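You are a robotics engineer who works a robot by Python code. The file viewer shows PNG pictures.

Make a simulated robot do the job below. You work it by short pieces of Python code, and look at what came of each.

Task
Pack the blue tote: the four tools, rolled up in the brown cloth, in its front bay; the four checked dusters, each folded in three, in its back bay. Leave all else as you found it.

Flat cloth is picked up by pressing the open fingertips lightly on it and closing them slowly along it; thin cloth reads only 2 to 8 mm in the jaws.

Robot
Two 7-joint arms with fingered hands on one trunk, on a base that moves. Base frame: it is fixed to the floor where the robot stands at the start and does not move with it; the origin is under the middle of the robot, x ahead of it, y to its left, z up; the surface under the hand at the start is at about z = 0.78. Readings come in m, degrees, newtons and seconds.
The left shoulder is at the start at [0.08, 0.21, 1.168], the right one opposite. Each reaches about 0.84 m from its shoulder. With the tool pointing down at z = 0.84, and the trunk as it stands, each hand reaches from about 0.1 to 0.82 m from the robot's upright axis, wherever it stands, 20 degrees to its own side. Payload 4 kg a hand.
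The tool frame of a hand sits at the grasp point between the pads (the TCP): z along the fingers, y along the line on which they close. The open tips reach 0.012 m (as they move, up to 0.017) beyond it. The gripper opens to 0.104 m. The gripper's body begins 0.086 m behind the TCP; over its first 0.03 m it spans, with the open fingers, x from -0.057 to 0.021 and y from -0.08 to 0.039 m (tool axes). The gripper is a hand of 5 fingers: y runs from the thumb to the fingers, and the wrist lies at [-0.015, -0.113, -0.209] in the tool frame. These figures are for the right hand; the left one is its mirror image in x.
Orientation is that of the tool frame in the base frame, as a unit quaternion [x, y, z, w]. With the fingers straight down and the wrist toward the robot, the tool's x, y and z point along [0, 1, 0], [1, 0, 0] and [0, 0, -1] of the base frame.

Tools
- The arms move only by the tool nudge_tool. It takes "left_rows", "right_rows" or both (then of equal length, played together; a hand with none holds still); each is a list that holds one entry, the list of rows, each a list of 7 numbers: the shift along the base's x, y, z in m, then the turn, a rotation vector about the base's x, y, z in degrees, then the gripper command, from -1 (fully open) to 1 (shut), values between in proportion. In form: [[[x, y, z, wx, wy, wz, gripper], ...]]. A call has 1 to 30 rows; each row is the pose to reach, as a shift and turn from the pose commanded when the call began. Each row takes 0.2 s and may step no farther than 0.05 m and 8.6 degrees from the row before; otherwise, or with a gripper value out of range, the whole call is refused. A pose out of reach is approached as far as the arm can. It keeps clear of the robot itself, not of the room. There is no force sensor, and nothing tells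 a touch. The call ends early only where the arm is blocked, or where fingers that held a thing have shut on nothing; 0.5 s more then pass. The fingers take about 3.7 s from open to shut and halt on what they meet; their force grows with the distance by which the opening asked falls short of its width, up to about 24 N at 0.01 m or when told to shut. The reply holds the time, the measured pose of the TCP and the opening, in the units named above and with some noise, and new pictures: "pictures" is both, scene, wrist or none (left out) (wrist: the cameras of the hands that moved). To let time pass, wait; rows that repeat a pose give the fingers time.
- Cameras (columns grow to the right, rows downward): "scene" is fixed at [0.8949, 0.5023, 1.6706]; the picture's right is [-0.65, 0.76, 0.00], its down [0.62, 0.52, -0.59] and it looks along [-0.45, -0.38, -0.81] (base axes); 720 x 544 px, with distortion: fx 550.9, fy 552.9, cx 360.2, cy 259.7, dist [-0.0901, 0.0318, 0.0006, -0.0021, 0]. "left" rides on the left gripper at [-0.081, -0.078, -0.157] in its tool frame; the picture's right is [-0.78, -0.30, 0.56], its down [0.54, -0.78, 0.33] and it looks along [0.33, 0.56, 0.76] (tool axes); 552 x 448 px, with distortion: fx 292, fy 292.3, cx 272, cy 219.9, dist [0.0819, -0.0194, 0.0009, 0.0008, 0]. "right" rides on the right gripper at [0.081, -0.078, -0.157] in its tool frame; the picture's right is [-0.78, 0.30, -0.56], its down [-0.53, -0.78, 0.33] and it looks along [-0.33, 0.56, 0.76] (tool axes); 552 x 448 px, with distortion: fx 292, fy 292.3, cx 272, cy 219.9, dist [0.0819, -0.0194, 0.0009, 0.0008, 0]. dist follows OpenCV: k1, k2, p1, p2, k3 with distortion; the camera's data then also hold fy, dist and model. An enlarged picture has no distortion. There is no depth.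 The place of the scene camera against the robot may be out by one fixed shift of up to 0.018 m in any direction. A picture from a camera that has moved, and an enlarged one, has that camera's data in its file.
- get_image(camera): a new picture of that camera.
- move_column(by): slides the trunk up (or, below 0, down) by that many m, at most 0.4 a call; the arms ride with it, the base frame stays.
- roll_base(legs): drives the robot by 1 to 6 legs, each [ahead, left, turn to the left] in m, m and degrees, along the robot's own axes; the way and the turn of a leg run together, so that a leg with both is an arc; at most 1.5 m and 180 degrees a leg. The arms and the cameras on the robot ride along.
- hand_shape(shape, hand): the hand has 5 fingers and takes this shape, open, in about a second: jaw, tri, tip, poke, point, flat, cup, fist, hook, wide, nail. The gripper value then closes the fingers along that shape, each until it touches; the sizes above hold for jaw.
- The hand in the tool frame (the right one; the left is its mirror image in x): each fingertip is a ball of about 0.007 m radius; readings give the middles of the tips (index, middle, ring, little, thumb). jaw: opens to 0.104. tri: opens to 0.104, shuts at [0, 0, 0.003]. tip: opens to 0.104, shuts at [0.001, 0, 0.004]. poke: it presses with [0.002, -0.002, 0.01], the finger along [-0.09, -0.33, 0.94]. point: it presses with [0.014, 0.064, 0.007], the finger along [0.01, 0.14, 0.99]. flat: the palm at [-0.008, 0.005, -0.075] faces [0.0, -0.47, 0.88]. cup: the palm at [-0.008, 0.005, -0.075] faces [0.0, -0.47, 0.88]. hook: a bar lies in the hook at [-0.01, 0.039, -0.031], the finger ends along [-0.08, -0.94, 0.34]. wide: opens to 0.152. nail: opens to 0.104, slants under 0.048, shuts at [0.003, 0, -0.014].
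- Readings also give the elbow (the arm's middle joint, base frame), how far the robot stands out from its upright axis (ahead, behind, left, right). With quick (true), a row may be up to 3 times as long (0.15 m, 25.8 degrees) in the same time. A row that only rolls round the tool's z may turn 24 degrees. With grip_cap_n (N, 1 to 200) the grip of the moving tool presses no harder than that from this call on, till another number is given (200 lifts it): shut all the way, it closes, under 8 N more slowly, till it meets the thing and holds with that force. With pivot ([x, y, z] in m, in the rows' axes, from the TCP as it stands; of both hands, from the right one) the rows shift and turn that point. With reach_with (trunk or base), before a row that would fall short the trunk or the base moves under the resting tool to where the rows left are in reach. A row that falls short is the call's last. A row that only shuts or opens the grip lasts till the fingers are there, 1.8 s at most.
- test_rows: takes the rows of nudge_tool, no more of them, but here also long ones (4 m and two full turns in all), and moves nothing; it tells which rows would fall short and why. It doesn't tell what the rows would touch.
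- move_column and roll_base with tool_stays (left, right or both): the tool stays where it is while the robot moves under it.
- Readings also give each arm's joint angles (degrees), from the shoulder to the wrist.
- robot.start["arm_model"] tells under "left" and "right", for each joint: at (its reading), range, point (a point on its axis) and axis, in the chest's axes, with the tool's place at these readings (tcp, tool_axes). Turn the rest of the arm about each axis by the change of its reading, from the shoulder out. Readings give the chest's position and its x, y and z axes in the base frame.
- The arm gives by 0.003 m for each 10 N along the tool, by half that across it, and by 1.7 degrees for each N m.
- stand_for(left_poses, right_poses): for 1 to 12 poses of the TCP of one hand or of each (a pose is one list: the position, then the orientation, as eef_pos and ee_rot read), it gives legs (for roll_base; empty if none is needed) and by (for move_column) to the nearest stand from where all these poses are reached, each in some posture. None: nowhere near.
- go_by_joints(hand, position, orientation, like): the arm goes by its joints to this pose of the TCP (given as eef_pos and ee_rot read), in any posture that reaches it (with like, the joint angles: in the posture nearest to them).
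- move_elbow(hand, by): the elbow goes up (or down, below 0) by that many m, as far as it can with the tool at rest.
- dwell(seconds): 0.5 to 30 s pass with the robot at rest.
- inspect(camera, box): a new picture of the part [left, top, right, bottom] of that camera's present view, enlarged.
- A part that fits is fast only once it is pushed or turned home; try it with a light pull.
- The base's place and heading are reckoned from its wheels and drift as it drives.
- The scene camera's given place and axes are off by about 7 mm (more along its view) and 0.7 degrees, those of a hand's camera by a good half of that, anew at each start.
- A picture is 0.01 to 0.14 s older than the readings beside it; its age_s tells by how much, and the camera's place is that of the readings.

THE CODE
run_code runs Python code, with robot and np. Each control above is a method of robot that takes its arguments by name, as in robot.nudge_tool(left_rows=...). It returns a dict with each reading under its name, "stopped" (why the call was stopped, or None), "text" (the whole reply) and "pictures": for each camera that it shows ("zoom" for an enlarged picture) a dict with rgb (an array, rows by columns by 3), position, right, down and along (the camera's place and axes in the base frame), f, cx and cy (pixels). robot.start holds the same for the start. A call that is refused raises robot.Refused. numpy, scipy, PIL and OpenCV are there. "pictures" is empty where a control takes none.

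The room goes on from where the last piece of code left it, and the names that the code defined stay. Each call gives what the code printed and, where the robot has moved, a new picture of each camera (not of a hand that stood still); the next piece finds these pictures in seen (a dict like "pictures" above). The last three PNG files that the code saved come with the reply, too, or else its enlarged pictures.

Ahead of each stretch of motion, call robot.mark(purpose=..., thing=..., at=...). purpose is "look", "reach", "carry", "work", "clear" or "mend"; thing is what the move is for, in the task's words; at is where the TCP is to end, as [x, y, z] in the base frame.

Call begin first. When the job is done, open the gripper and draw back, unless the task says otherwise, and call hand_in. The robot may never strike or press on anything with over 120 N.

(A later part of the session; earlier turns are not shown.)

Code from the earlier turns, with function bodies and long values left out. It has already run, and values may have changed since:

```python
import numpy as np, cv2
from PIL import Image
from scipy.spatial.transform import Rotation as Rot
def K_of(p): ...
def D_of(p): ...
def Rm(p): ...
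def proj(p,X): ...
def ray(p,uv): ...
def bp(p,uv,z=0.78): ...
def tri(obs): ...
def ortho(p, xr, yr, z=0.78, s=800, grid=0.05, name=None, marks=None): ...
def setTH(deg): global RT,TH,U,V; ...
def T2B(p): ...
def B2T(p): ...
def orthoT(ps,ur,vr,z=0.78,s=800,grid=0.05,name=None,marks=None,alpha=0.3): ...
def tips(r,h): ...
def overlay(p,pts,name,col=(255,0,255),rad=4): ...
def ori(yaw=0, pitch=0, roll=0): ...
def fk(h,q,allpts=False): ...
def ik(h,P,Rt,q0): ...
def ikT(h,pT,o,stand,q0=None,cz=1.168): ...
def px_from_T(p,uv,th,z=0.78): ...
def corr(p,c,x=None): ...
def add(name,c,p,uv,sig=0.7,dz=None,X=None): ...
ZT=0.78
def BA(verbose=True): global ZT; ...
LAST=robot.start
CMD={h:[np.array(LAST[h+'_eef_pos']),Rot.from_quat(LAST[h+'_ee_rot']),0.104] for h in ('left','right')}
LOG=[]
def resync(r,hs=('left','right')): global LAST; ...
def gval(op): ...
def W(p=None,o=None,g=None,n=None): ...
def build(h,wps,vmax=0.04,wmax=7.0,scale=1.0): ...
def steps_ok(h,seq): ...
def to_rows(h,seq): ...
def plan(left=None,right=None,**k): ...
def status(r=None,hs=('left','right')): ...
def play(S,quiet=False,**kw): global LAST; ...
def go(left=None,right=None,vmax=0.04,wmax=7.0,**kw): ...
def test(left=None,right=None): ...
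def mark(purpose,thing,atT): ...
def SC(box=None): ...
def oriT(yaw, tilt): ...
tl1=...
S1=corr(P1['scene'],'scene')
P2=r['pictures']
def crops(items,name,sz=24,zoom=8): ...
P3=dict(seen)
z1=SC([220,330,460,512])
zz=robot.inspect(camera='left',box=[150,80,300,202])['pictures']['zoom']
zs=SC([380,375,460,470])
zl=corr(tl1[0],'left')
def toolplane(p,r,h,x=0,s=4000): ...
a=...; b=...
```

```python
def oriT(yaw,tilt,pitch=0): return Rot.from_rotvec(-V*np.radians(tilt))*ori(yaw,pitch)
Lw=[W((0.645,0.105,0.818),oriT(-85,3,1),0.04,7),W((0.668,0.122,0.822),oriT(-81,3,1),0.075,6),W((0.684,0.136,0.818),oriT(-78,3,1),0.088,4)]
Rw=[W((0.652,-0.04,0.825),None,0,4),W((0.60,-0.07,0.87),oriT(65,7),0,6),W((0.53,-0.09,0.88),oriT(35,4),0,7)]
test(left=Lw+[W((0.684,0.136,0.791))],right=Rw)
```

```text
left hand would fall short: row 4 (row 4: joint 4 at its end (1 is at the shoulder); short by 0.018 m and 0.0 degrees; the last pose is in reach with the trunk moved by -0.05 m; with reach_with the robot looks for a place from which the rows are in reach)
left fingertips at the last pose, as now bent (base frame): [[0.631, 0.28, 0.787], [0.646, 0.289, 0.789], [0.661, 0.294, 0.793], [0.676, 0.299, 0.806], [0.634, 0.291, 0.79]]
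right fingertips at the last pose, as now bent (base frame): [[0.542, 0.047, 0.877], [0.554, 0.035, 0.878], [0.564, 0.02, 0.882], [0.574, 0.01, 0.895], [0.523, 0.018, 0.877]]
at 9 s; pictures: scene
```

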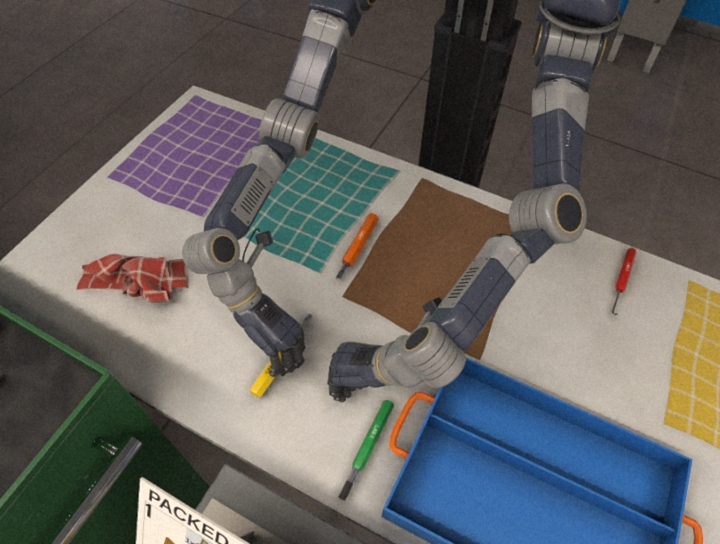

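```python
zc=SC([390,0,560,200]); im=(255*(zc['rgb']/255.)**0.5).astype(np.uint8); zc2=dict(zc); zc2['rgb']=im
pts=[T2B([u,v,z]) for z in (0.5,0.6,0.7,0.8) for u,v in ((0,0),(0.1,0))]
overlay(zc2,pts,'a.png')
for uv in ((468,39),(440,28),(495,50)):
    for z in (0.6,0.7,0.75,0.8,0.85): print(uv,B2T(bp(S1,[uv],z))[0])
```

```text
(468, 39) [-0.7491 -0.1893  0.6   ]
(468, 39) [-0.5893 -0.1459  0.7   ]
(468, 39) [-0.5095 -0.1242  0.75  ]
(468, 39) [-0.4296 -0.1025  0.8   ]
(468, 39) [-0.3497 -0.0808  0.85  ]
(440, 28) [-0.7659 -0.3028  0.6   ]
(440, 28) [-0.6046 -0.2489  0.7   ]
(440, 28) [-0.5239 -0.2219  0.75  ]
(440, 28) [-0.4433 -0.1949  0.8   ]
(440, 28) [-0.3626 -0.168   0.85  ]
(495, 50) [-0.7319 -0.0833  0.6   ]
(495, 50) [-0.5738 -0.0497  0.7   ]
(495, 50) [-0.4947 -0.0329  0.75  ]
(495, 50) [-0.4156 -0.0161  0.8   ]
(495, 50) [-0.3365  0.0007  0.85  ]
at 9 s; pictures: a.png
```

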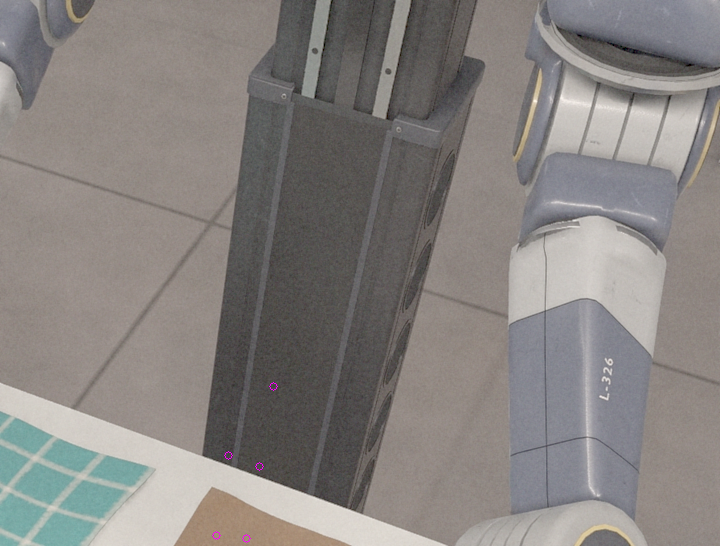

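```python
mark('mend','the green tool, which slipped out of the first grip',(0.69,0.137,0.792))
r=go(left=[W((0.636,0.104,0.82),oriT(-86,2,1),0.04,7),W((0.638,0.136,0.822),oriT(-86,2,1),0.086,8)],
     right=[W((0.652,-0.04,0.825),None,0,4),W((0.58,-0.06,0.865),oriT(65,7),0,6),W((0.51,-0.07,0.87),oriT(35,4),0,5)])
r=robot.roll_base(legs=[[0.05,0,0]]); resync(r); status(); print(r['robot x, y, heading'],r['stopped'],r['left_fingertips'])
p=corr(robot.get_image(camera='left')['pictures']['left'],'left')
tp=B2T(tips(r,'left')); print(tp)
a=orthoT([p],(0.58,0.82),(0.04,0.28),z=ZT+0.009,s=2500,grid=0.02,marks=tp)
b=orthoT([p],(0.58,0.82),(0.04,0.28),z=0.827,s=2500,grid=0.02,marks=tp)
Image.fromarray(np.hstack([a,b])).save('a.png')
```

```text
left T [0.6369 0.1355 0.8221] err mm [-1.1 -0.5  0.1] deg 0.3 op 0.084 q [ 16.  67. -55.  29.  87. -78. -86.] elb [0.34 0.3  1.04] tipz [0.0378 0.0381 0.0415 0.0589 0.0358]
right T [ 0.509  -0.0714  0.8712] err mm [-1.  -1.4  1.2] deg 0.2 op 0.0174 q [ -3.  23.  -9. 102.  16. -86. -18.] elb [ 0.18 -0.21  0.89] tipz [0.0874 0.0857 0.0908 0.1039 0.0858]
left T [0.6862 0.1353 0.8224] err mm [0. 0. 0.] deg 0.0 op 0.0844 q [ 17.  67. -55.  29.  87. -78. -86.] elb [0.39 0.3  1.04] tipz [0.0381 0.0384 0.0418 0.0589 0.0361]
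right T [ 0.558  -0.0712  0.8715] err mm [0. 0. 0.] deg 0.0 op 0.0163 q [ -3.  23.  -9. 102.  16. -86. -18.] elb [ 0.23 -0.21  0.89] tipz [0.087  0.086  0.0918 0.1042 0.0853]
[0.05, 0.0108, 13.1] None [[-0.0063, 0.0492, 0.0036], [0.0117, 0.05, 0.004], [0.0271, 0.05, 0.0011], [0.0419, 0.05, -0.0154], [0.0005, -0.0513, 0.0034]]
[[0.6836 0.0857 0.8197]
 [0.7016 0.0862 0.82  ]
 [0.7169 0.0874 0.8235]
 [0.731  0.0888 0.8405]
 [0.6832 0.1864 0.8178]]
at 14 s; pictures: scene, right, left, a.png
```

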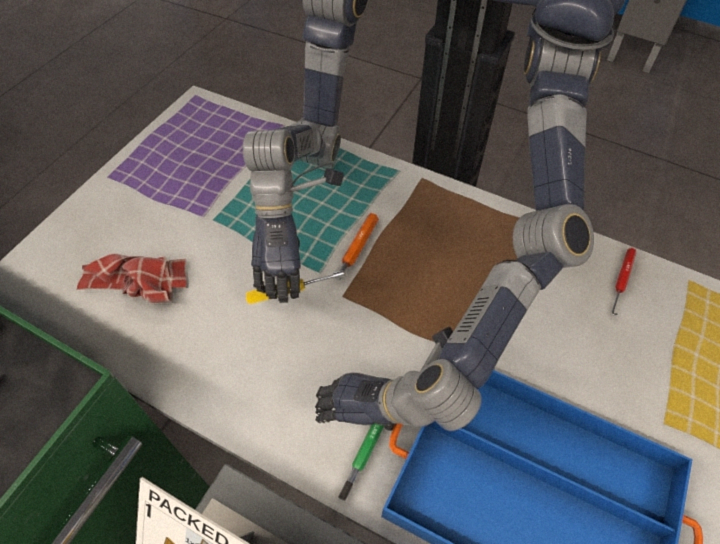

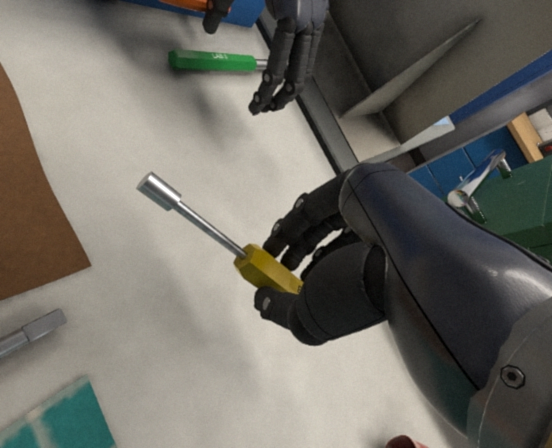

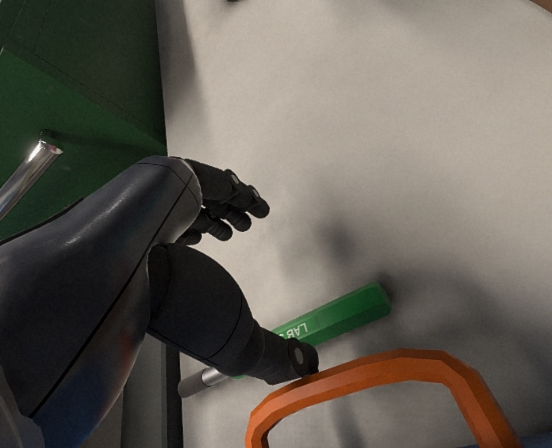

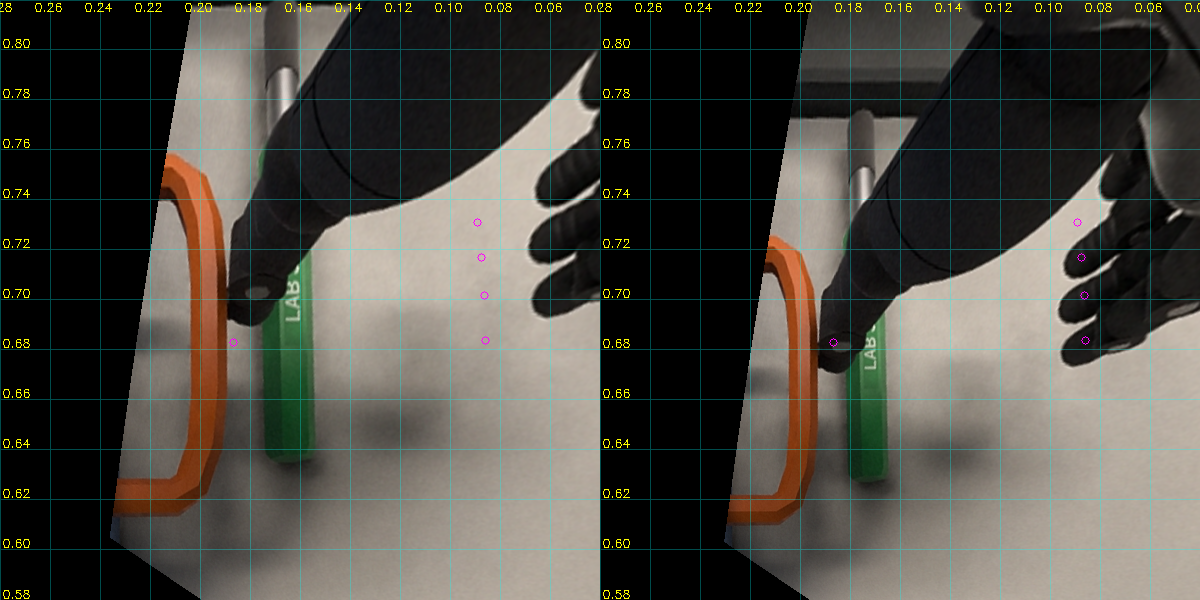

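```python
r=go(left=[W((0.688,0.1335,0.808),oriT(-86,1,0),None,2),W((0.688,0.133,0.7925),None,None,3)])
print(r['left_fingertips'])
for z in (0.791,0.7895,0.788,0.7865):
    if r['left_eef_pos'][2]-CMD['left'][0][2]>0.0009: break
    r=go(left=[W((0.688,0.133,z),None,None,1)]); print(r['left_fingertips'])
```

```text
left T [0.6877 0.1329 0.792 ] err mm [-0.3 -0.1 -0.5] deg 0.2 op 0.0844 q [ 12.  68. -54.  20.  87. -76. -90.] elb [0.39 0.28 1.04] tipz [0.0069 0.0067 0.0099 0.0266 0.0067]
[[-0.0063, 0.0492, 0.0036], [0.0117, 0.05, 0.004], [0.0271, 0.05, 0.0011], [0.0419, 0.05, -0.0154], [0.0005, -0.0513, 0.0034]]
left T [0.6883 0.1328 0.7916] err mm [ 0.3 -0.2  0.6] deg 0.2 op 0.084 q [ 12.  68. -54.  19.  88. -76. -91.] elb [0.39 0.28 1.04] tipz [0.0065 0.0063 0.0095 0.0262 0.0063]
[[-0.0063, 0.0492, 0.0036], [0.0117, 0.05, 0.004], [0.0271, 0.05, 0.0011], [0.0419, 0.05, -0.0154], [0.0005, -0.0513, 0.0034]]
left T [0.6883 0.1327 0.7914] err mm [ 0.3 -0.3  1.9] deg 0.3 op 0.084 q [ 12.  68. -54.  19.  88. -76. -91.] elb [0.39 0.28 1.04] tipz [0.0064 0.0063 0.0094 0.0262 0.006 ]
[[-0.0063, 0.0492, 0.0036], [0.0117, 0.05, 0.004], [0.0271, 0.05, 0.0011], [0.0419, 0.05, -0.0154], [0.0005, -0.0513, 0.0034]]
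at 17 s; pictures: scene, left
```

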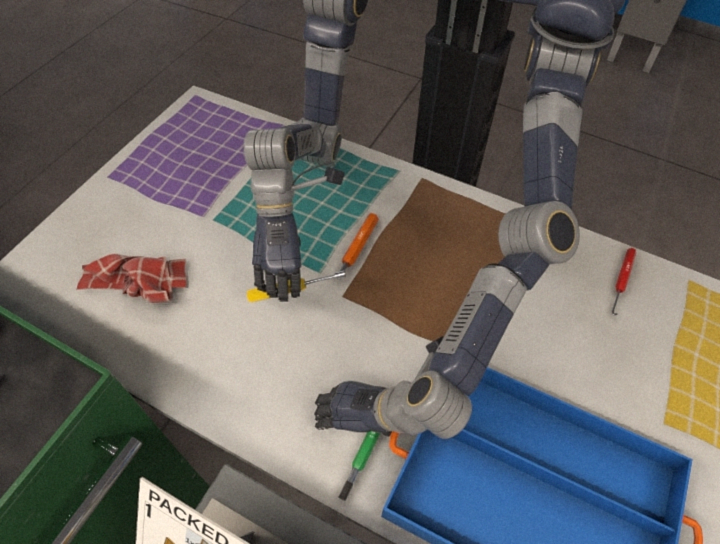

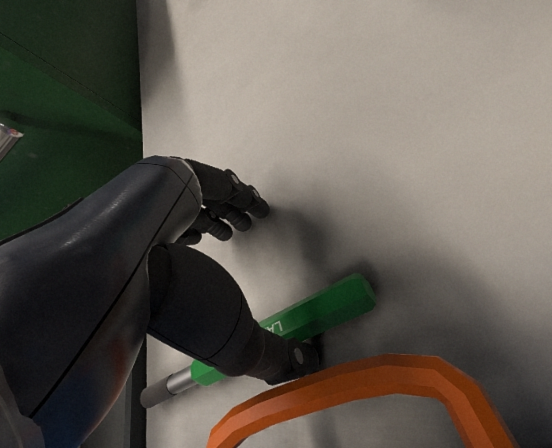

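```python
ZT=0.7807; ZT0=0.7807; ZTS=0.0005; ZG=0.7918
r=go(left=[W((0.688,0.133,ZG),None,0.075,2),W(None,None,0.03,8)],grip_cap_n=6)
print(r['left_fingertips'])
r=go(left=[W(g=0.0,n=1)],grip_cap_n=6); print(r['left_fingertips'])
```

```text
left T [0.6879 0.1327 0.7921] err mm [-0.1 -0.3  0.3] deg 0.2 op 0.0348 q [ 12.  68. -54.  19.  87. -76. -91.] elb [0.39 0.28 1.04] tipz [0.0075 0.0075 0.0102 0.0248 0.0088]
[[-0.0057, 0.0241, 0.0039], [0.0115, 0.0247, 0.0042], [0.0278, 0.0229, 0.0017], [0.043, 0.025, -0.0126], [-0.001, -0.0187, 0.0025]]
left T [0.688  0.1326 0.7923] err mm [-0.  -0.4  0.5] deg 0.2 op 0.0244 q [ 12.  68. -54.  19.  87. -76. -91.] elb [0.39 0.28 1.04] tipz [0.0072 0.009  0.0117 0.0241 0.0091]
[[-0.0059, 0.0201, 0.0044], [0.0111, 0.0191, 0.0029], [0.027, 0.0159, 0.0004], [0.0429, 0.0183, -0.0118], [-0.0008, -0.015, 0.0024]]
at 20 s; pictures: scene, left
```

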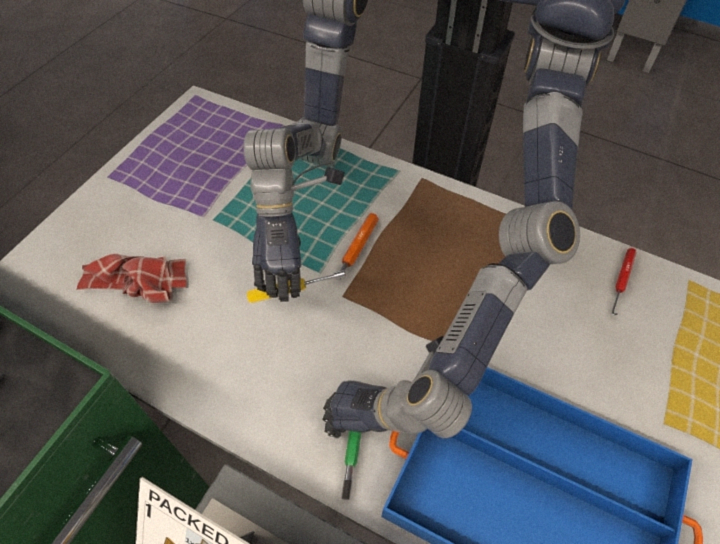

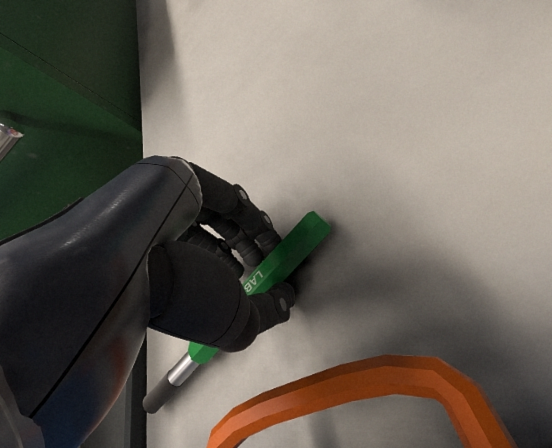

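```python
mark('carry','the green and yellow tools, to the brown cloth',(0.30,0.135,0.80))
r=go(left=[W(g=0.0,n=3)],grip_cap_n=10); print(r['left_fingertips'])
r=go(left=[W((0.688,0.130,0.812),None,0,4)],pictures='wrist'); print(r['left_fingertips'])
zz=robot.inspect(camera='left',box=[130,180,400,420])
```

```text
left T [0.6877 0.1328 0.7922] err mm [-0.3 -0.2  0.4] deg 0.2 op 0.0215 q [ 12.  68. -54.  19.  87. -76. -91.] elb [0.39 0.28 1.04] tipz [0.0079 0.0084 0.0106 0.0239 0.0092]
[[-0.0059, 0.0174, 0.0036], [0.0108, 0.0161, 0.0033], [0.0267, 0.013, 0.0014], [0.0421, 0.0146, -0.0117], [0.0002, -0.0126, 0.0022]]
left T [0.6881 0.1299 0.8117] err mm [ 0.1 -0.1 -0.3] deg 0.2 op 0.0211 q [ 13.  68. -54.  24.  86. -78. -87.] elb [0.39 0.29 1.05] tipz [0.0273 0.0279 0.0316 0.0434 0.0286]
[[-0.0059, 0.0174, 0.0036], [0.0108, 0.0161, 0.0033], [0.0275, 0.0127, -0.0001], [0.0421, 0.0146, -0.0117], [0.0004, -0.0138, 0.0024]]
at 22 s; pictures: scene, left, 068_zoom.png
```

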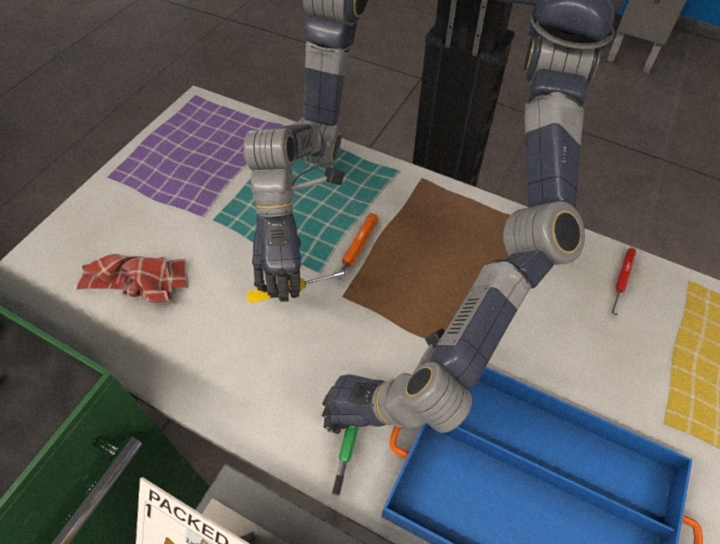

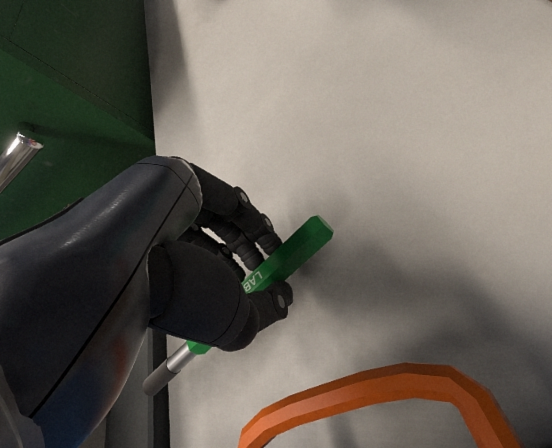

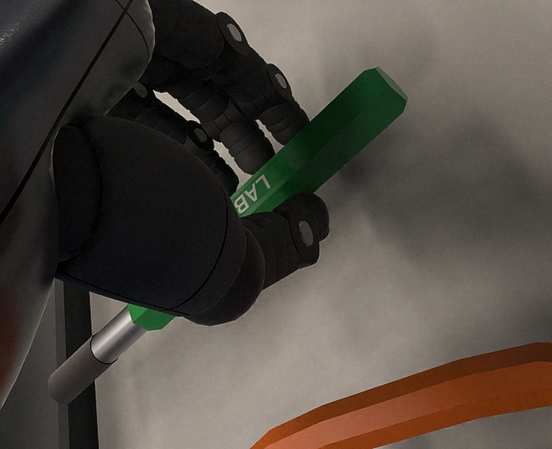

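```python
r=robot.move_column(by=0.07); resync(r); status()
Lw=[W((0.58,0.16,0.885),ori(-50),0,6),W((0.47,0.245,0.875),ori(-10),0,6)]
Rw=[W((0.435,-0.005,0.86),oriT(0,0)*Rot.identity(),0,12)]
# keep the right hand's 10 degree lean, so that the yellow tool stays level
oY=Rot.from_euler('z',-90,degrees=True)*oriT(90,10)
Rw=[W((0.435,-0.005,0.86),oY,0,12)]
test(left=Lw,right=Rw)
```

```text
left T [0.6879 0.1299 0.8812] err mm [0. 0. 0.] deg 0.0 op 0.0181 q [ 13.  68. -55.  24.  88. -78. -87.] elb [0.39 0.29 1.12] tipz [0.0968 0.0974 0.0994 0.1133 0.0987]
right T [ 0.5583 -0.0713  0.9404] err mm [0. 0. 0.] deg 0.0 op 0.0159 q [ -3.  23.  -9. 102.  16. -86. -18.] elb [ 0.23 -0.21  0.96] tipz [0.1561 0.1573 0.1607 0.1741 0.1557]
every row is in reach
left fingertips at the last pose, as now bent (base frame): [[0.42, 0.339, 0.872], [0.418, 0.356, 0.873], [0.414, 0.372, 0.875], [0.415, 0.388, 0.888], [0.391, 0.343, 0.874]]
right fingertips at the last pose, as now bent (base frame): [[0.438, 0.102, 0.856], [0.441, 0.085, 0.859], [0.44, 0.068, 0.866], [0.445, 0.056, 0.88], [0.408, 0.089, 0.858]]
at 24 s; pictures: scene, right, left
```

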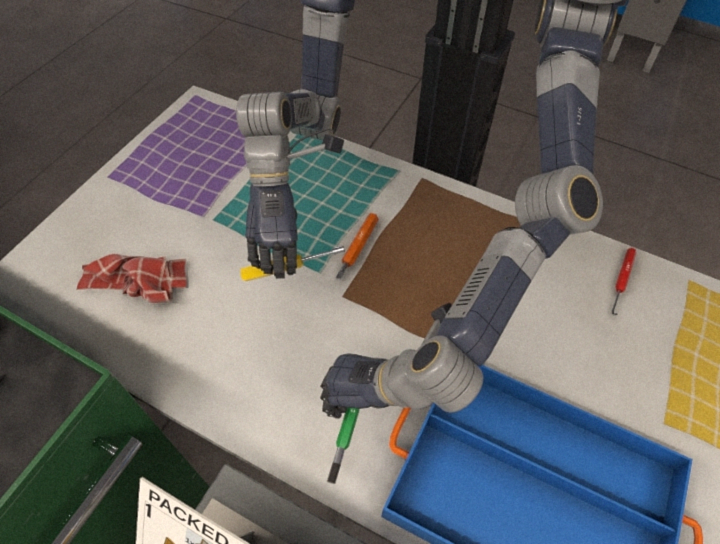

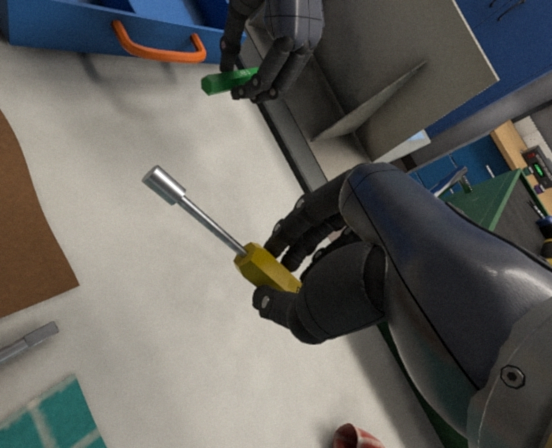

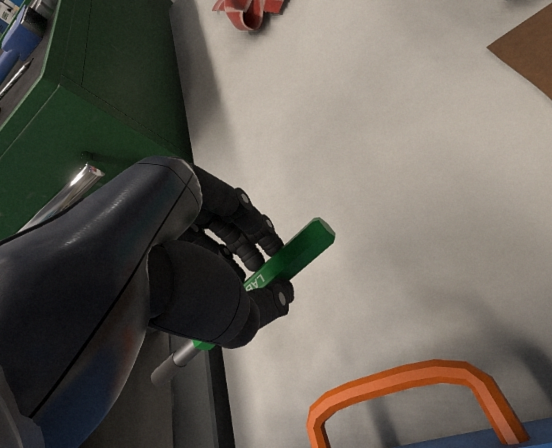

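```python
r=go(left=Lw,right=Rw)
r=robot.roll_base(legs=[[-0.18,0.14,0]]); resync(r); status(); print(r['robot x, y, heading'],r['stopped'])
P4={c:corr(robot.get_image(camera=c)['pictures'][c],c) for c in ('left','right')}
z4=SC([340,170,600,366]); Image.fromarray(z4['rgb']).save('a.png')
```

```text
left T [0.4696 0.2451 0.8757] err mm [-0.4  0.1  0.7] deg 0.5 op 0.0163 q [103.  14. -95. 116.  22. -78. -11.] elb [0.09 0.28 0.95] tipz [0.0899 0.0902 0.0936 0.107  0.0934]
right T [ 0.435  -0.0048  0.8612] err mm [-0.   0.2  1.2] deg 0.2 op 0.0155 q [-28.  10. -25. 103. -30. -94.  42.] elb [ 0.16 -0.2   0.94] tipz [0.0752 0.0787 0.0847 0.1    0.0776]
left T [0.293  0.385  0.8756] err mm [0. 0. 0.] deg 0.0 op 0.0163 q [103.  14. -95. 116.  22. -77. -11.] elb [-0.08  0.42  0.95] tipz [0.0898 0.0902 0.0937 0.1072 0.0933]
right T [0.2585 0.1347 0.8612] err mm [0. 0. 0.] deg 0.0 op 0.0155 q [-28.  10. -25. 103. -30. -94.  42.] elb [-0.01 -0.06  0.94] tipz [0.0752 0.0787 0.0847 0.1    0.0776]
[-0.1535, 0.1078, 12.8] None
at 29 s; pictures: scene, right, left, a.png
```

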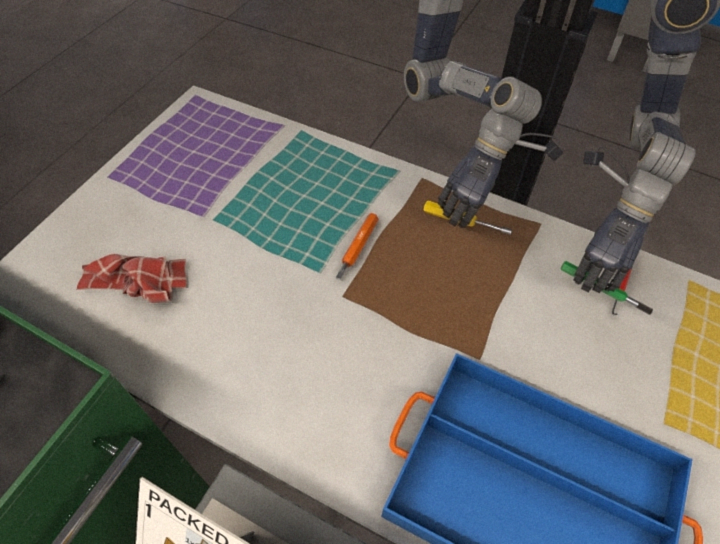

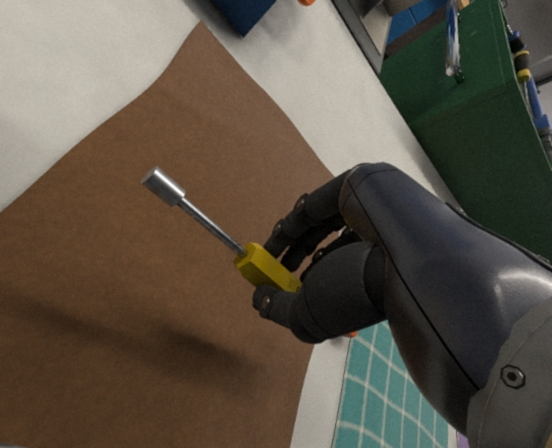

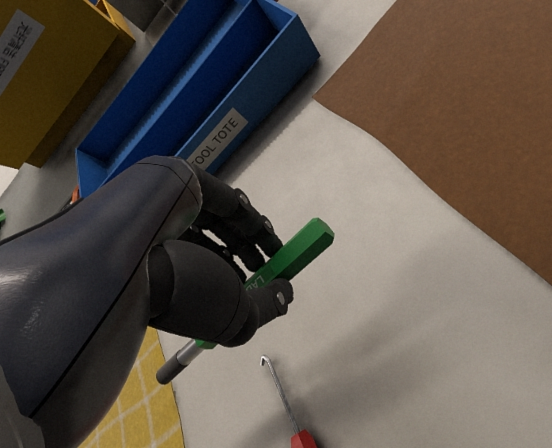

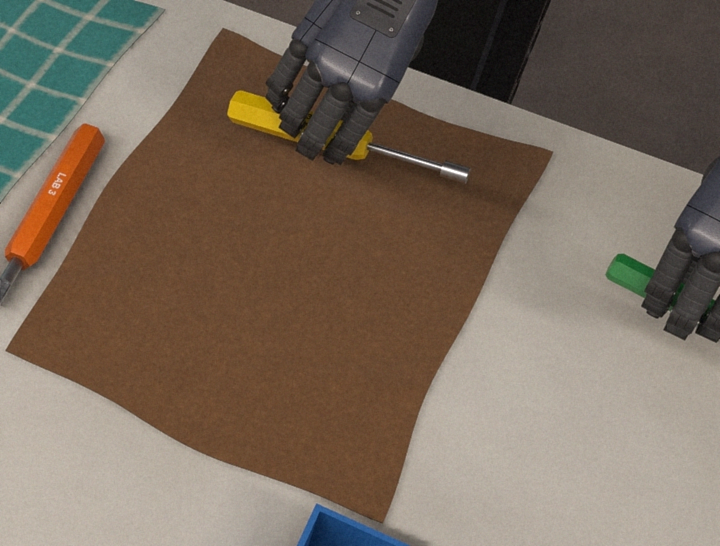

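```python
print('bFL right',B2T(bp(P4['right'],[(201,21)],ZT+0.002)),'left',B2T(bp(P4['left'],[(313,97)],ZT+0.002)))
print('tote bottom corner', B2T(bp(P4['left'],[(320,55)],ZT)),B2T(bp(P4['right'],[(244,37)],ZT)))
S4=corr(seen['scene'],'scene')
print('scene bFL',B2T(bp(z4,[(383,522)],ZT+0.002)),'bNL',B2T(bp(z4,[(553,152)],ZT+0.002)),'bNR',B2T(bp(z4,[(223,29)],ZT+0.002)),'bFR',B2T(bp(z4,[(6,350)],ZT+0.002)))
for nm,a,b in (('y tip',(z4,(467,176)),(P4['right'],(149,174))),('y neck',(z4,(368,147)),(P4['right'],(244,252))),('g butt',(z4,(612,266)),(P4['left'],(325,229))),('g tip',(S4,(651,311)),(P4['left'],(160,379)))):
    X,res=tri([a,b]); print(nm,B2T(X),np.round(res,4))
```

```text
bFL right [[0.4891 0.2716 0.7827]] left [[0.4881 0.2705 0.7827]]
tote bottom corner [[0.5337 0.2287 0.7807]] [[0.537  0.231  0.7807]]
scene bFL [[0.4876 0.2743 0.7827]] bNL [[0.1259 0.2809 0.7827]] bNR [[ 0.1259 -0.0015  0.7827]] bFR [[ 0.4873 -0.0088  0.7827]]
y tip [0.2559 0.2327 0.8677] [0.0011 0.0011]
y neck [0.257  0.1615 0.8603] [0.0006 0.0006]
g butt [0.2916 0.3427 0.8759] [0.0013 0.0013]
g tip [0.2993 0.5158 0.8601] [0.0002 0.0002]
at 29 s; pictures: none, as the robot has not moved
```

```python
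print('orange',B2T(bp(z4,[(90,130),(18,260)],ZT+0.011)))
mark('carry','the yellow tool, onto the brown cloth',(0.243,0.135,0.797))
r=go(right=[W((0.244,0.135,0.797),ori(0,0,5),0,7)])
print(Rot.from_quat(r['right_ee_rot']).apply([0,0,1])@RT)
r=go(right=[W(g=0.034,n=1)])
mark('reach','the orange tool, while the green one is brought to the cloth',(0.355,-0.043,0.793))
Rw=[W((0.244,0.135,0.83),None,0.034,3),W((0.29,0.03,0.86),ori(45),0.034,7),W((0.355,-0.043,0.835),ori(93),0.034,8)]
Lw=[W((0.293,0.38,0.875),None,0,4),W((0.29,0.25,0.855),ori(-7,0,5),0,14)]
test(left=Lw,right=Rw)
```

```text
orange [[ 0.2838 -0.0459  0.7917]
 [ 0.42   -0.0357  0.7917]]
right T [0.2484 0.1348 0.8096] err mm [ 4.4 -0.2 12.6] deg 1.2 op 0.0118 q [-22.  -5. -20. 105. -24. -69.  46.] elb [-0.09 -0.1   0.94] tipz [0.0277 0.0248 0.0261 0.0366 0.0308]
[ 0.017   0.0976 -0.9951]
right T [0.2438 0.1344 0.7971] err mm [-0.2 -0.6  0.1] deg 0.2 op 0.0337 q [-23.  -6. -20. 104. -24. -68.  47.] elb [-0.09 -0.1   0.94] tipz [0.0128 0.0117 0.0147 0.0246 0.0131]
every row is in reach
left fingertips at the last pose, as now bent (base frame): [[0.244, 0.305, 0.851], [0.242, 0.321, 0.852], [0.235, 0.336, 0.858], [0.235, 0.351, 0.871], [0.215, 0.307, 0.853]]
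right fingertips at the last pose, as now bent (base frame): [[0.343, 0.059, 0.83], [0.36, 0.064, 0.831], [0.376, 0.07, 0.835], [0.39, 0.076, 0.847], [0.363, 0.013, 0.832]]
at 32 s; pictures: scene, right
```

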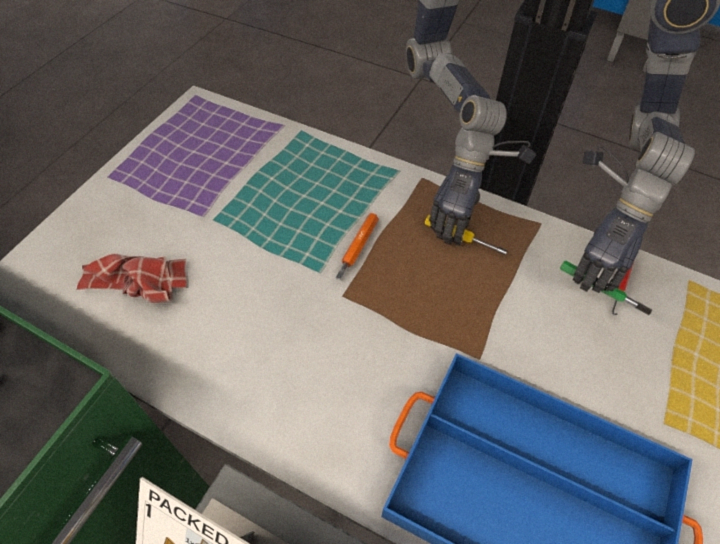

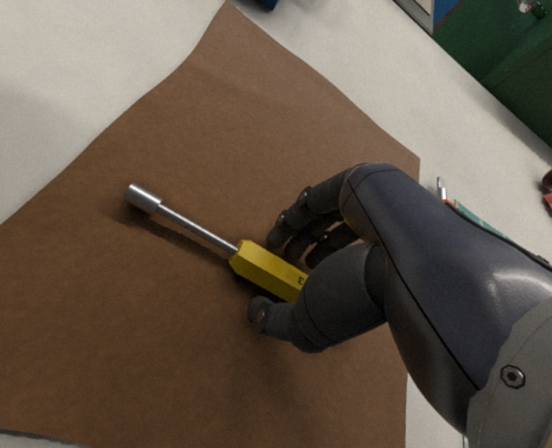

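```python
print(LOG[-3]['time_s']); print(LOG[-2]['text']); print(LOG[-1]['text'])
z5=SC([340,170,600,366]); orthoT([z5],(0.1,0.52),(-0.1,0.32),z=ZT+0.013,s=1800,grid=0.02,name='a.png');
```

```text
26.6
time_s: 30.8
left_eef_pos: [0.1983, 0.44, 0.8757]
left_ee_rot: [0.689, 0.725, 0.001, -0.003]
left_opening: 0.0163
left_shape: jaw
left_fingertips: [[-0.0047, 0.0166, 0.005], [0.0109, 0.0159, 0.0047], [0.0272, 0.0108, 0.0001], [0.0428, 0.013, -0.0121], [-0.0002, -0.0118, 0.0019]]
left_joint angles: [102.9, 14.1, -95.4, 115.6, 22.0, -77.3, -10.8]
left_elbow: [-0.175, 0.387, 0.948]
right_eef_pos: [0.2117, 0.1872, 0.8096]
right_ee_rot: [0.623, 0.78, 0.037, -0.033]
right_opening: 0.0118
right_shape: jaw
right_fingertips: [[0.0053, 0.0074, 0.0019], [-0.0116, 0.0112, 0.0032], [-0.0277, 0.0078, 0.0002], [-0.0427, 0.0104, -0.0118], [-0.0016, -0.0029, -0.0021]]
right_joint angles: [-22.5, -5.2, -19.8, 105.0, -24.3, -68.8, 46.5]
right_elbow: [-0.062, -0.112, 0.942]
right joints allow a turn about the tool's z of: [70.0, -240.0]
trunk travel left (down, up): [-0.614, 0.226]
robot x, y, heading: [-0.1534, 0.1077, 12.8]
stands out: [0.48, 0.27, 0.34, 0.3]
chest position: [-0.1548, 0.1064, 1.2389]
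chest axes: [[0.9737, 0.2278, 0.0], [-0.2278, 0.9737, -0.0002], [0.0, 0.0002, 1.0]]
time_s: 32.1
left_eef_pos: [0.1988, 0.4407, 0.8758]
left_ee_rot: [0.689, 0.725, 0.0, -0.004]
left_opening: 0.0163
left_shape: jaw
left_fingertips: [[-0.0047, 0.0166, 0.005], [0.0109, 0.0159, 0.0047], [0.0272, 0.0108, 0.0001], [0.0428, 0.013, -0.0121], [-0.0002, -0.0118, 0.0019]]
left_joint angles: [102.8, 14.1, -95.3, 115.8, 22.0, -77.5, -10.8]
left_elbow: [-0.176, 0.387, 0.948]
right_eef_pos: [0.2073, 0.1858, 0.7971]
right_ee_rot: [0.623, 0.781, 0.027, -0.035]
right_opening: 0.0337
right_shape: jaw
right_fingertips: [[0.0058, 0.0238, 0.0041], [-0.0104, 0.0234, 0.0038], [-0.0278, 0.0255, -0.0008], [-0.0432, 0.0266, -0.0121], [0.0002, -0.0255, 0.0034]]
right_joint angles: [-22.6, -5.7, -20.0, 103.6, -24.4, -68.3, 47.0]
right_elbow: [-0.064, -0.114, 0.942]
right joints allow a turn about the tool's z of: [70.0, -240.0]
trunk travel left (down, up): [-0.614, 0.226]
robot x, y, heading: [-0.1535, 0.1077, 12.8]
stands out: [0.48, 0.27, 0.34, 0.3]
chest position: [-0.1535, 0.1072, 1.2385]
chest axes: [[0.9737, 0.2279, -0.0014], [-0.2279, 0.9737, -0.0006], [0.0012, 0.0009, 1.0]]
at 32 s; pictures: a.png
```

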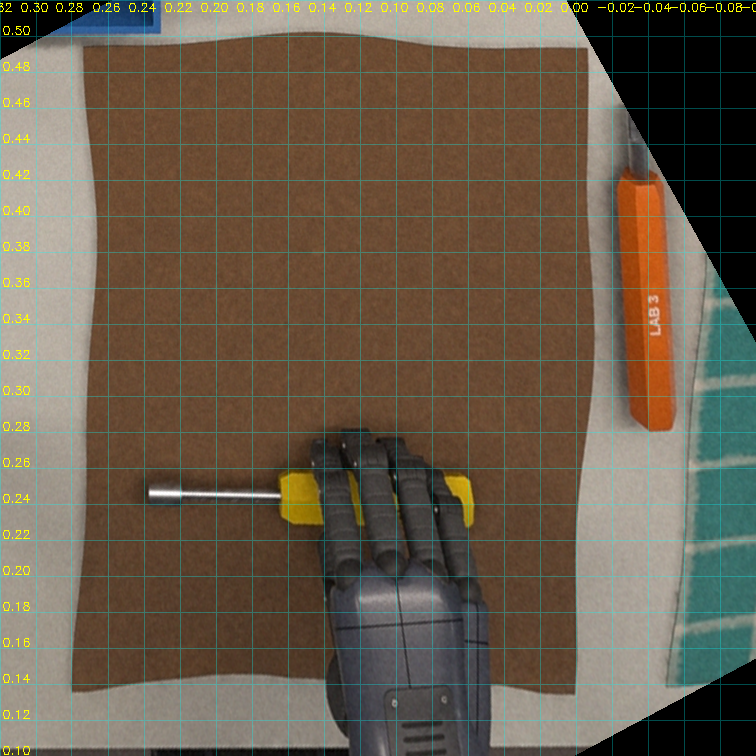

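```python
Rw=[W((0.244,0.135,0.83),None,0.034,3),W((0.29,0.03,0.855),ori(45),0.034,7),W((0.355,-0.0435,0.83),ori(94),0.034,8)]
Lw=[W((0.293,0.37,0.872),None,0,4),W((0.287,0.10,0.825),ori(-7.5,0,5),0,14)]
r=go(left=Lw,right=Rw,pictures='wrist'); print(r['left_fingertips'])
P5={c:corr(r['pictures'][c],c) for c in ('left','right')}
a=orthoT([P5['right']],(0.24,0.48),(-0.12,0.04),z=ZT+0.011,s=2500,grid=0.02,marks=B2T(tips(r,'right')))
b=orthoT([P5['left']],(0.14,0.38),(0.0,0.28),z=ZT+0.013,s=2500,grid=0.02,marks=B2T(tips(r,'left')))
Image.fromarray(np.hstack([b,a[:b.shape[0]]])).save('a.png')
z5=SC([340,170,600,366]); Image.fromarray(z5['rgb']).save('b.png')
```

```text
left T [0.2871 0.0993 0.8245] err mm [ 0.1 -0.7 -0.5] deg 0.3 op 0.0152 q [  79.  -22. -110.   94.  -39.  -68.   22.] elb [-0.09  0.25  0.96] tipz [0.0397 0.0402 0.046  0.0595 0.0425]
right T [ 0.3549 -0.0436  0.8293] err mm [-0.1 -0.1 -0.7] deg 0.4 op 0.0333 q [   9.   31.    4.   68.   36. -107.  -98.] elb [ 0.09 -0.09  0.97] tipz [0.0446 0.0449 0.0496 0.0609 0.0457]
[[-0.0055, 0.0173, 0.0037], [0.0113, 0.0153, 0.0046], [0.0272, 0.0108, 0.0001], [0.0428, 0.013, -0.0121], [0.0, -0.0117, 0.0013]]
at 38 s; pictures: scene, right, left, a.png, b.png
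```

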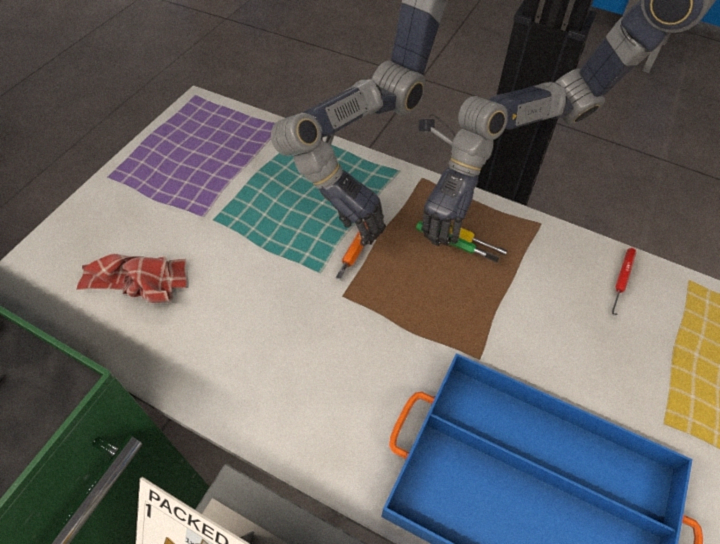

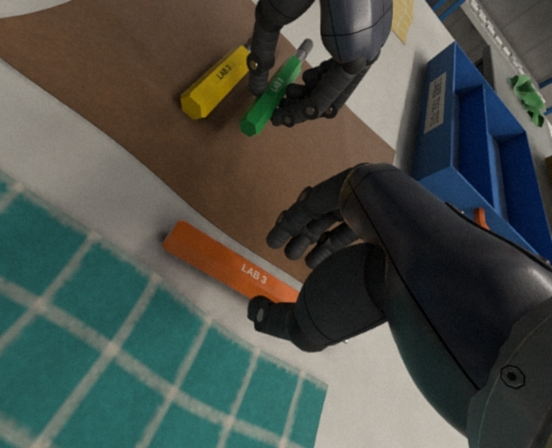

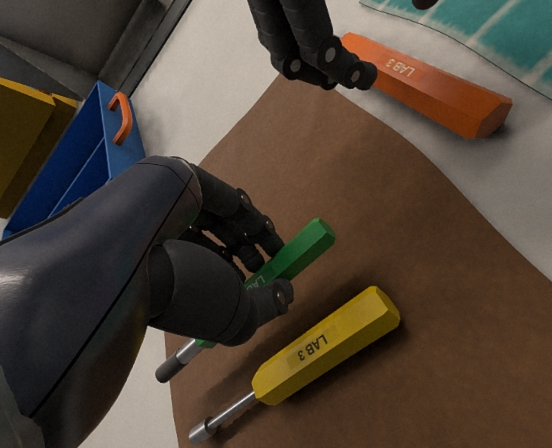

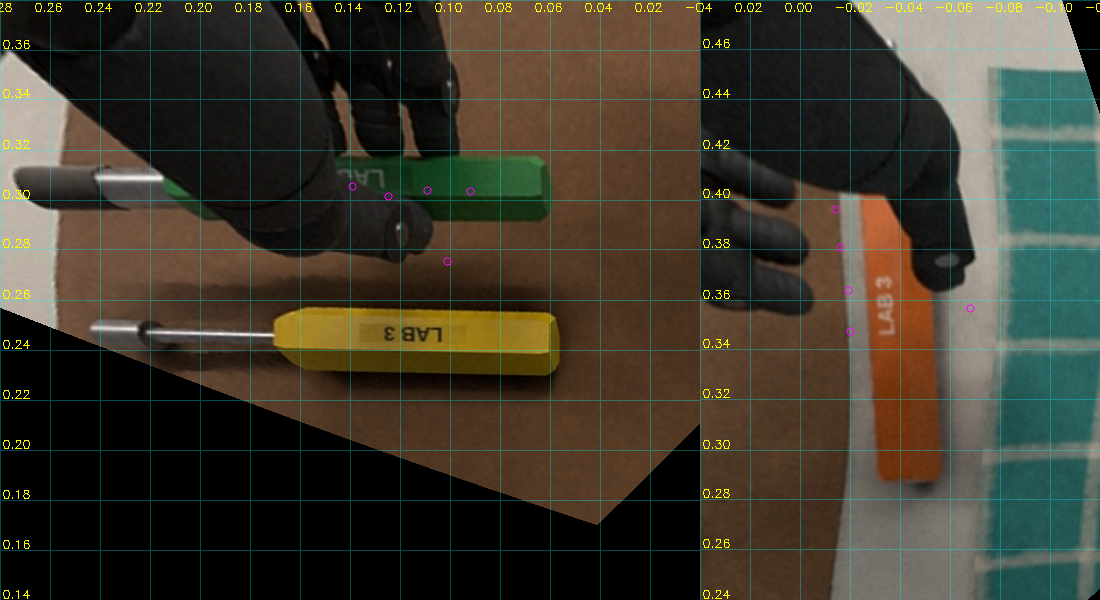

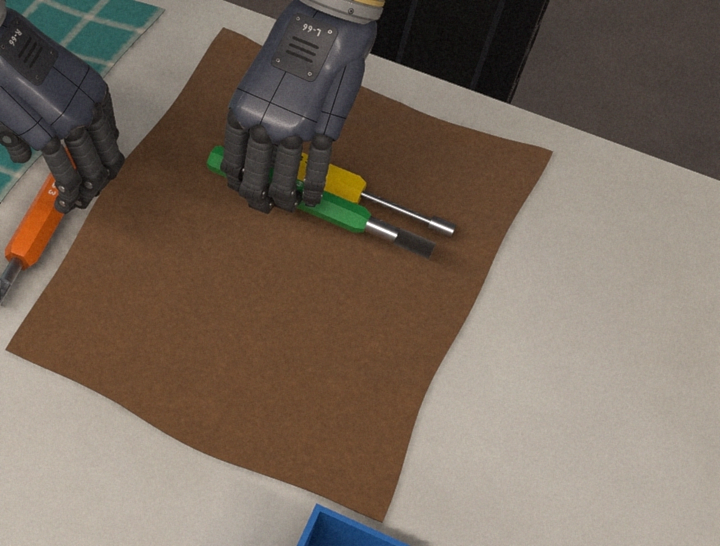

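```python
mark('carry','the green tool, onto the brown cloth',(0.283,0.10,0.795))
r=go(left=[W((0.2835,0.102,0.796),ori(-7.5,0,4),0,5)],right=[W((0.353,-0.041,0.7925),ori(93.7),0.033,5)])
r=go(left=[W(g=0.026,n=1)],right=[W(g=0.0,n=1)],grip_cap_n=9,pictures='wrist'); print(r['right_fingertips'])
```

```text
left T [0.284  0.101  0.7958] err mm [ 0.5 -1.  -0.2] deg 0.2 op 0.0152 q [  77.  -19. -110.   91.  -37.  -64.   26.] elb [-0.09  0.27  0.95] tipz [0.011  0.0114 0.017  0.0303 0.0138]
right T [ 0.3531 -0.0404  0.7925] err mm [ 0.1  0.6 -0. ] deg 0.3 op 0.0333 q [   9.   29.    3.   64.   35. -102. -101.] elb [ 0.08 -0.09  0.97] tipz [0.0077 0.0081 0.0127 0.024  0.0089]
left T [0.2841 0.1012 0.7955] err mm [ 0.6 -0.8 -0.5] deg 0.2 op 0.0229 q [  77.  -19. -110.   91.  -37.  -64.   26.] elb [-0.09  0.27  0.95] tipz [0.0109 0.0123 0.0166 0.031  0.0124]
right T [ 0.353  -0.0407  0.7922] err mm [-0.   0.3 -0.3] deg 0.3 op 0.0222 q [   9.   29.    3.   64.   35. -102. -101.] elb [ 0.08 -0.09  0.97] tipz [0.007  0.007  0.01   0.0237 0.0095]
[[0.0065, 0.0169, 0.0046], [-0.0113, 0.0171, 0.0046], [-0.0273, 0.0159, 0.0015], [-0.0424, 0.0151, -0.0122], [0.0009, -0.0178, 0.0019]]
at 41 s; pictures: scene, right, left
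```

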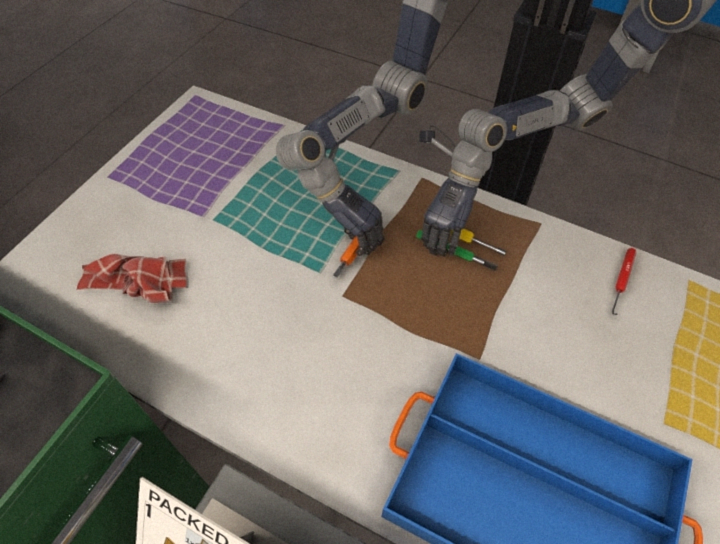

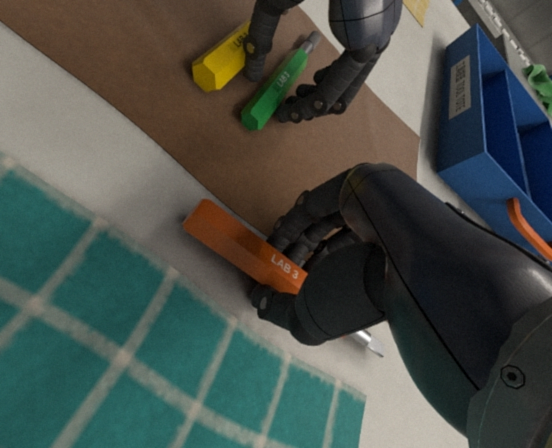

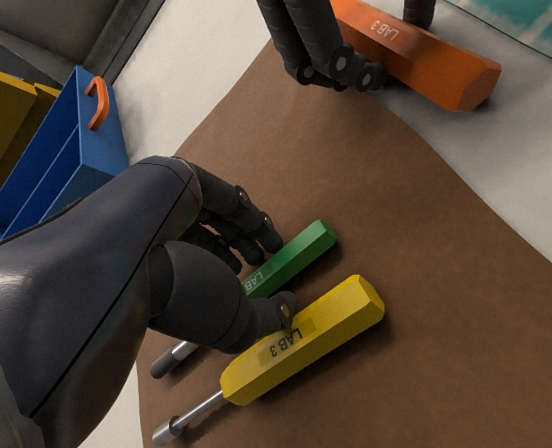

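```python
zr_=SC([570,230,680,330]); print(B2T(bp(zr_,proj(zr_,T2B([[0.11,0.467,0.79]])),0.79)))
orthoT([zr_],(0.08,0.32),(0.40,0.54),z=ZT+0.009,s=2500,grid=0.02,name='a.png')
for yw,pt in ((90,0),(-90,0)):
    print(yw); test(left=[W((0.284,0.102,0.83)),W((0.25,0.30,0.86),ori(yw*0.4)),W((0.18,0.465,0.835),ori(yw,pt)),W((0.18,0.465,0.792)),W((0.18,0.465,0.85)),W((0.27,0.14,0.84),ori(0))])
for q0 in (LAST['left_joint angles'],[3,-6,-2,119,-39,-108,74]):
  for yw in (90,-90):
    q,e=ikT('left',(0.18,0.465,0.792),ori(yw),(-0.125,0.139),q0=q0,cz=1.238); print(yw,q.round(0),e)
```

```text
[[0.11   0.4671 0.79  ]]
90
every row is in reach
left fingertips at the last pose, as now bent (base frame): [[0.253, 0.195, 0.836], [0.25, 0.212, 0.836], [0.245, 0.227, 0.84], [0.244, 0.243, 0.852], [0.212, 0.192, 0.837]]
-90
every row is in reach
left fingertips at the last pose, as now bent (base frame): [[0.253, 0.195, 0.836], [0.25, 0.212, 0.836], [0.245, 0.227, 0.84], [0.244, 0.243, 0.852], [0.212, 0.192, 0.837]]
90 [ 85. -33. -55. 108. -59. -68.  63.] 0.00405573696572606
-90 [  97.   24.  -73.   86.   58. -107. -107.] 0.008025983146086694
90 [  3. -12.  -2. 108. -37. -94.  85.] 0.001005412999862215
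-90 [ -79.  -36.   92.   86.   72.  -97. -102.] 0.014167494642272106
at 41 s; pictures: scene, a.png
```

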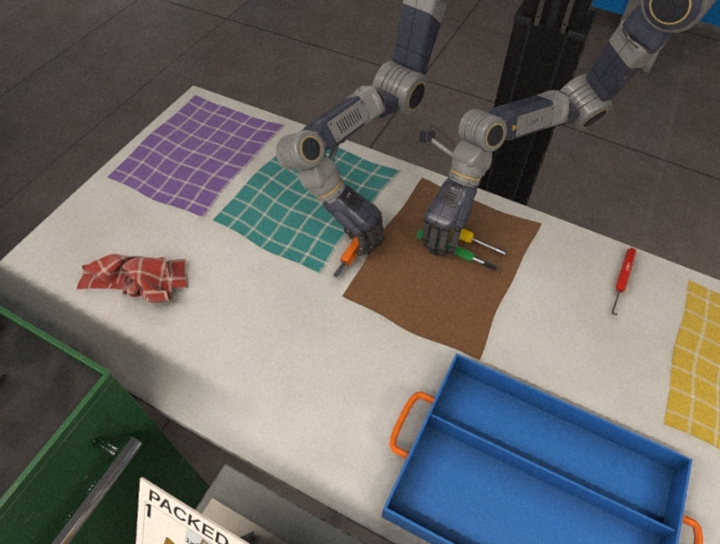

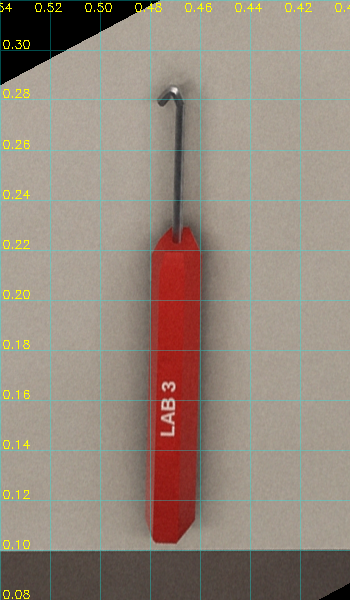

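```python
mark('carry','the orange tool onto the cloth, while the left hand reaches for the red tool',(0.265,0.14,0.817))
Lw=[W((0.284,0.103,0.83),ori(-5,0,3),0.026,3),W((0.25,0.31,0.855),ori(40),0.032,8),W((0.18,0.467,0.83),ori(90),0.034,8)]
Rw=[W((0.353,-0.041,0.82),None,0,5),W((0.31,0.02,0.845),ori(48),0,7),W((0.265,0.14,0.828),ori(0),0,8)]
r=go(left=Lw,right=Rw,pictures='wrist'); print(r['right_fingertips'])
P6={c:corr(r['pictures'][c],c) for c in ('left','right')}
a=orthoT([P6['left']],(0.08,0.32),(0.40,0.54),z=ZT+0.009,s=2500,grid=0.02,marks=B2T(tips(r,'left')))
b=orthoT([P6['right']],(0.14,0.38),(0.0,0.28),z=ZT+0.013,s=2500,grid=0.02,marks=B2T(tips(r,'right')))
Image.fromarray(np.hstack([a[:b.shape[0]],b])).save('a.png')
z5=SC([390,180,540,293]); Image.fromarray(z5['rgb']).save('b.png')
```

```text
left T [0.1801 0.4666 0.83  ] err mm [ 0.1 -0.4  0. ] deg 0.4 op 0.0303 q [ 64. -19. -51. 114. -50. -88.  68.] elb [-0.11  0.26  0.96] tipz [0.0444 0.0464 0.0494 0.0619 0.0458]
right T [0.2652 0.1405 0.8278] err mm [ 0.2  0.5 -0.2] deg 0.2 op 0.0204 q [-28.   3. -18. 103. -25. -79.  45.] elb [-0.05 -0.08  0.94] tipz [0.0429 0.0426 0.048  0.0594 0.0441]
[[0.0047, 0.017, 0.0042], [-0.0113, 0.0171, 0.0046], [-0.0264, 0.016, -0.0008], [-0.0424, 0.0151, -0.0122], [-0.0003, -0.0179, 0.0029]]
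at 46 s; pictures: scene, right, left, a.png, b.png
```

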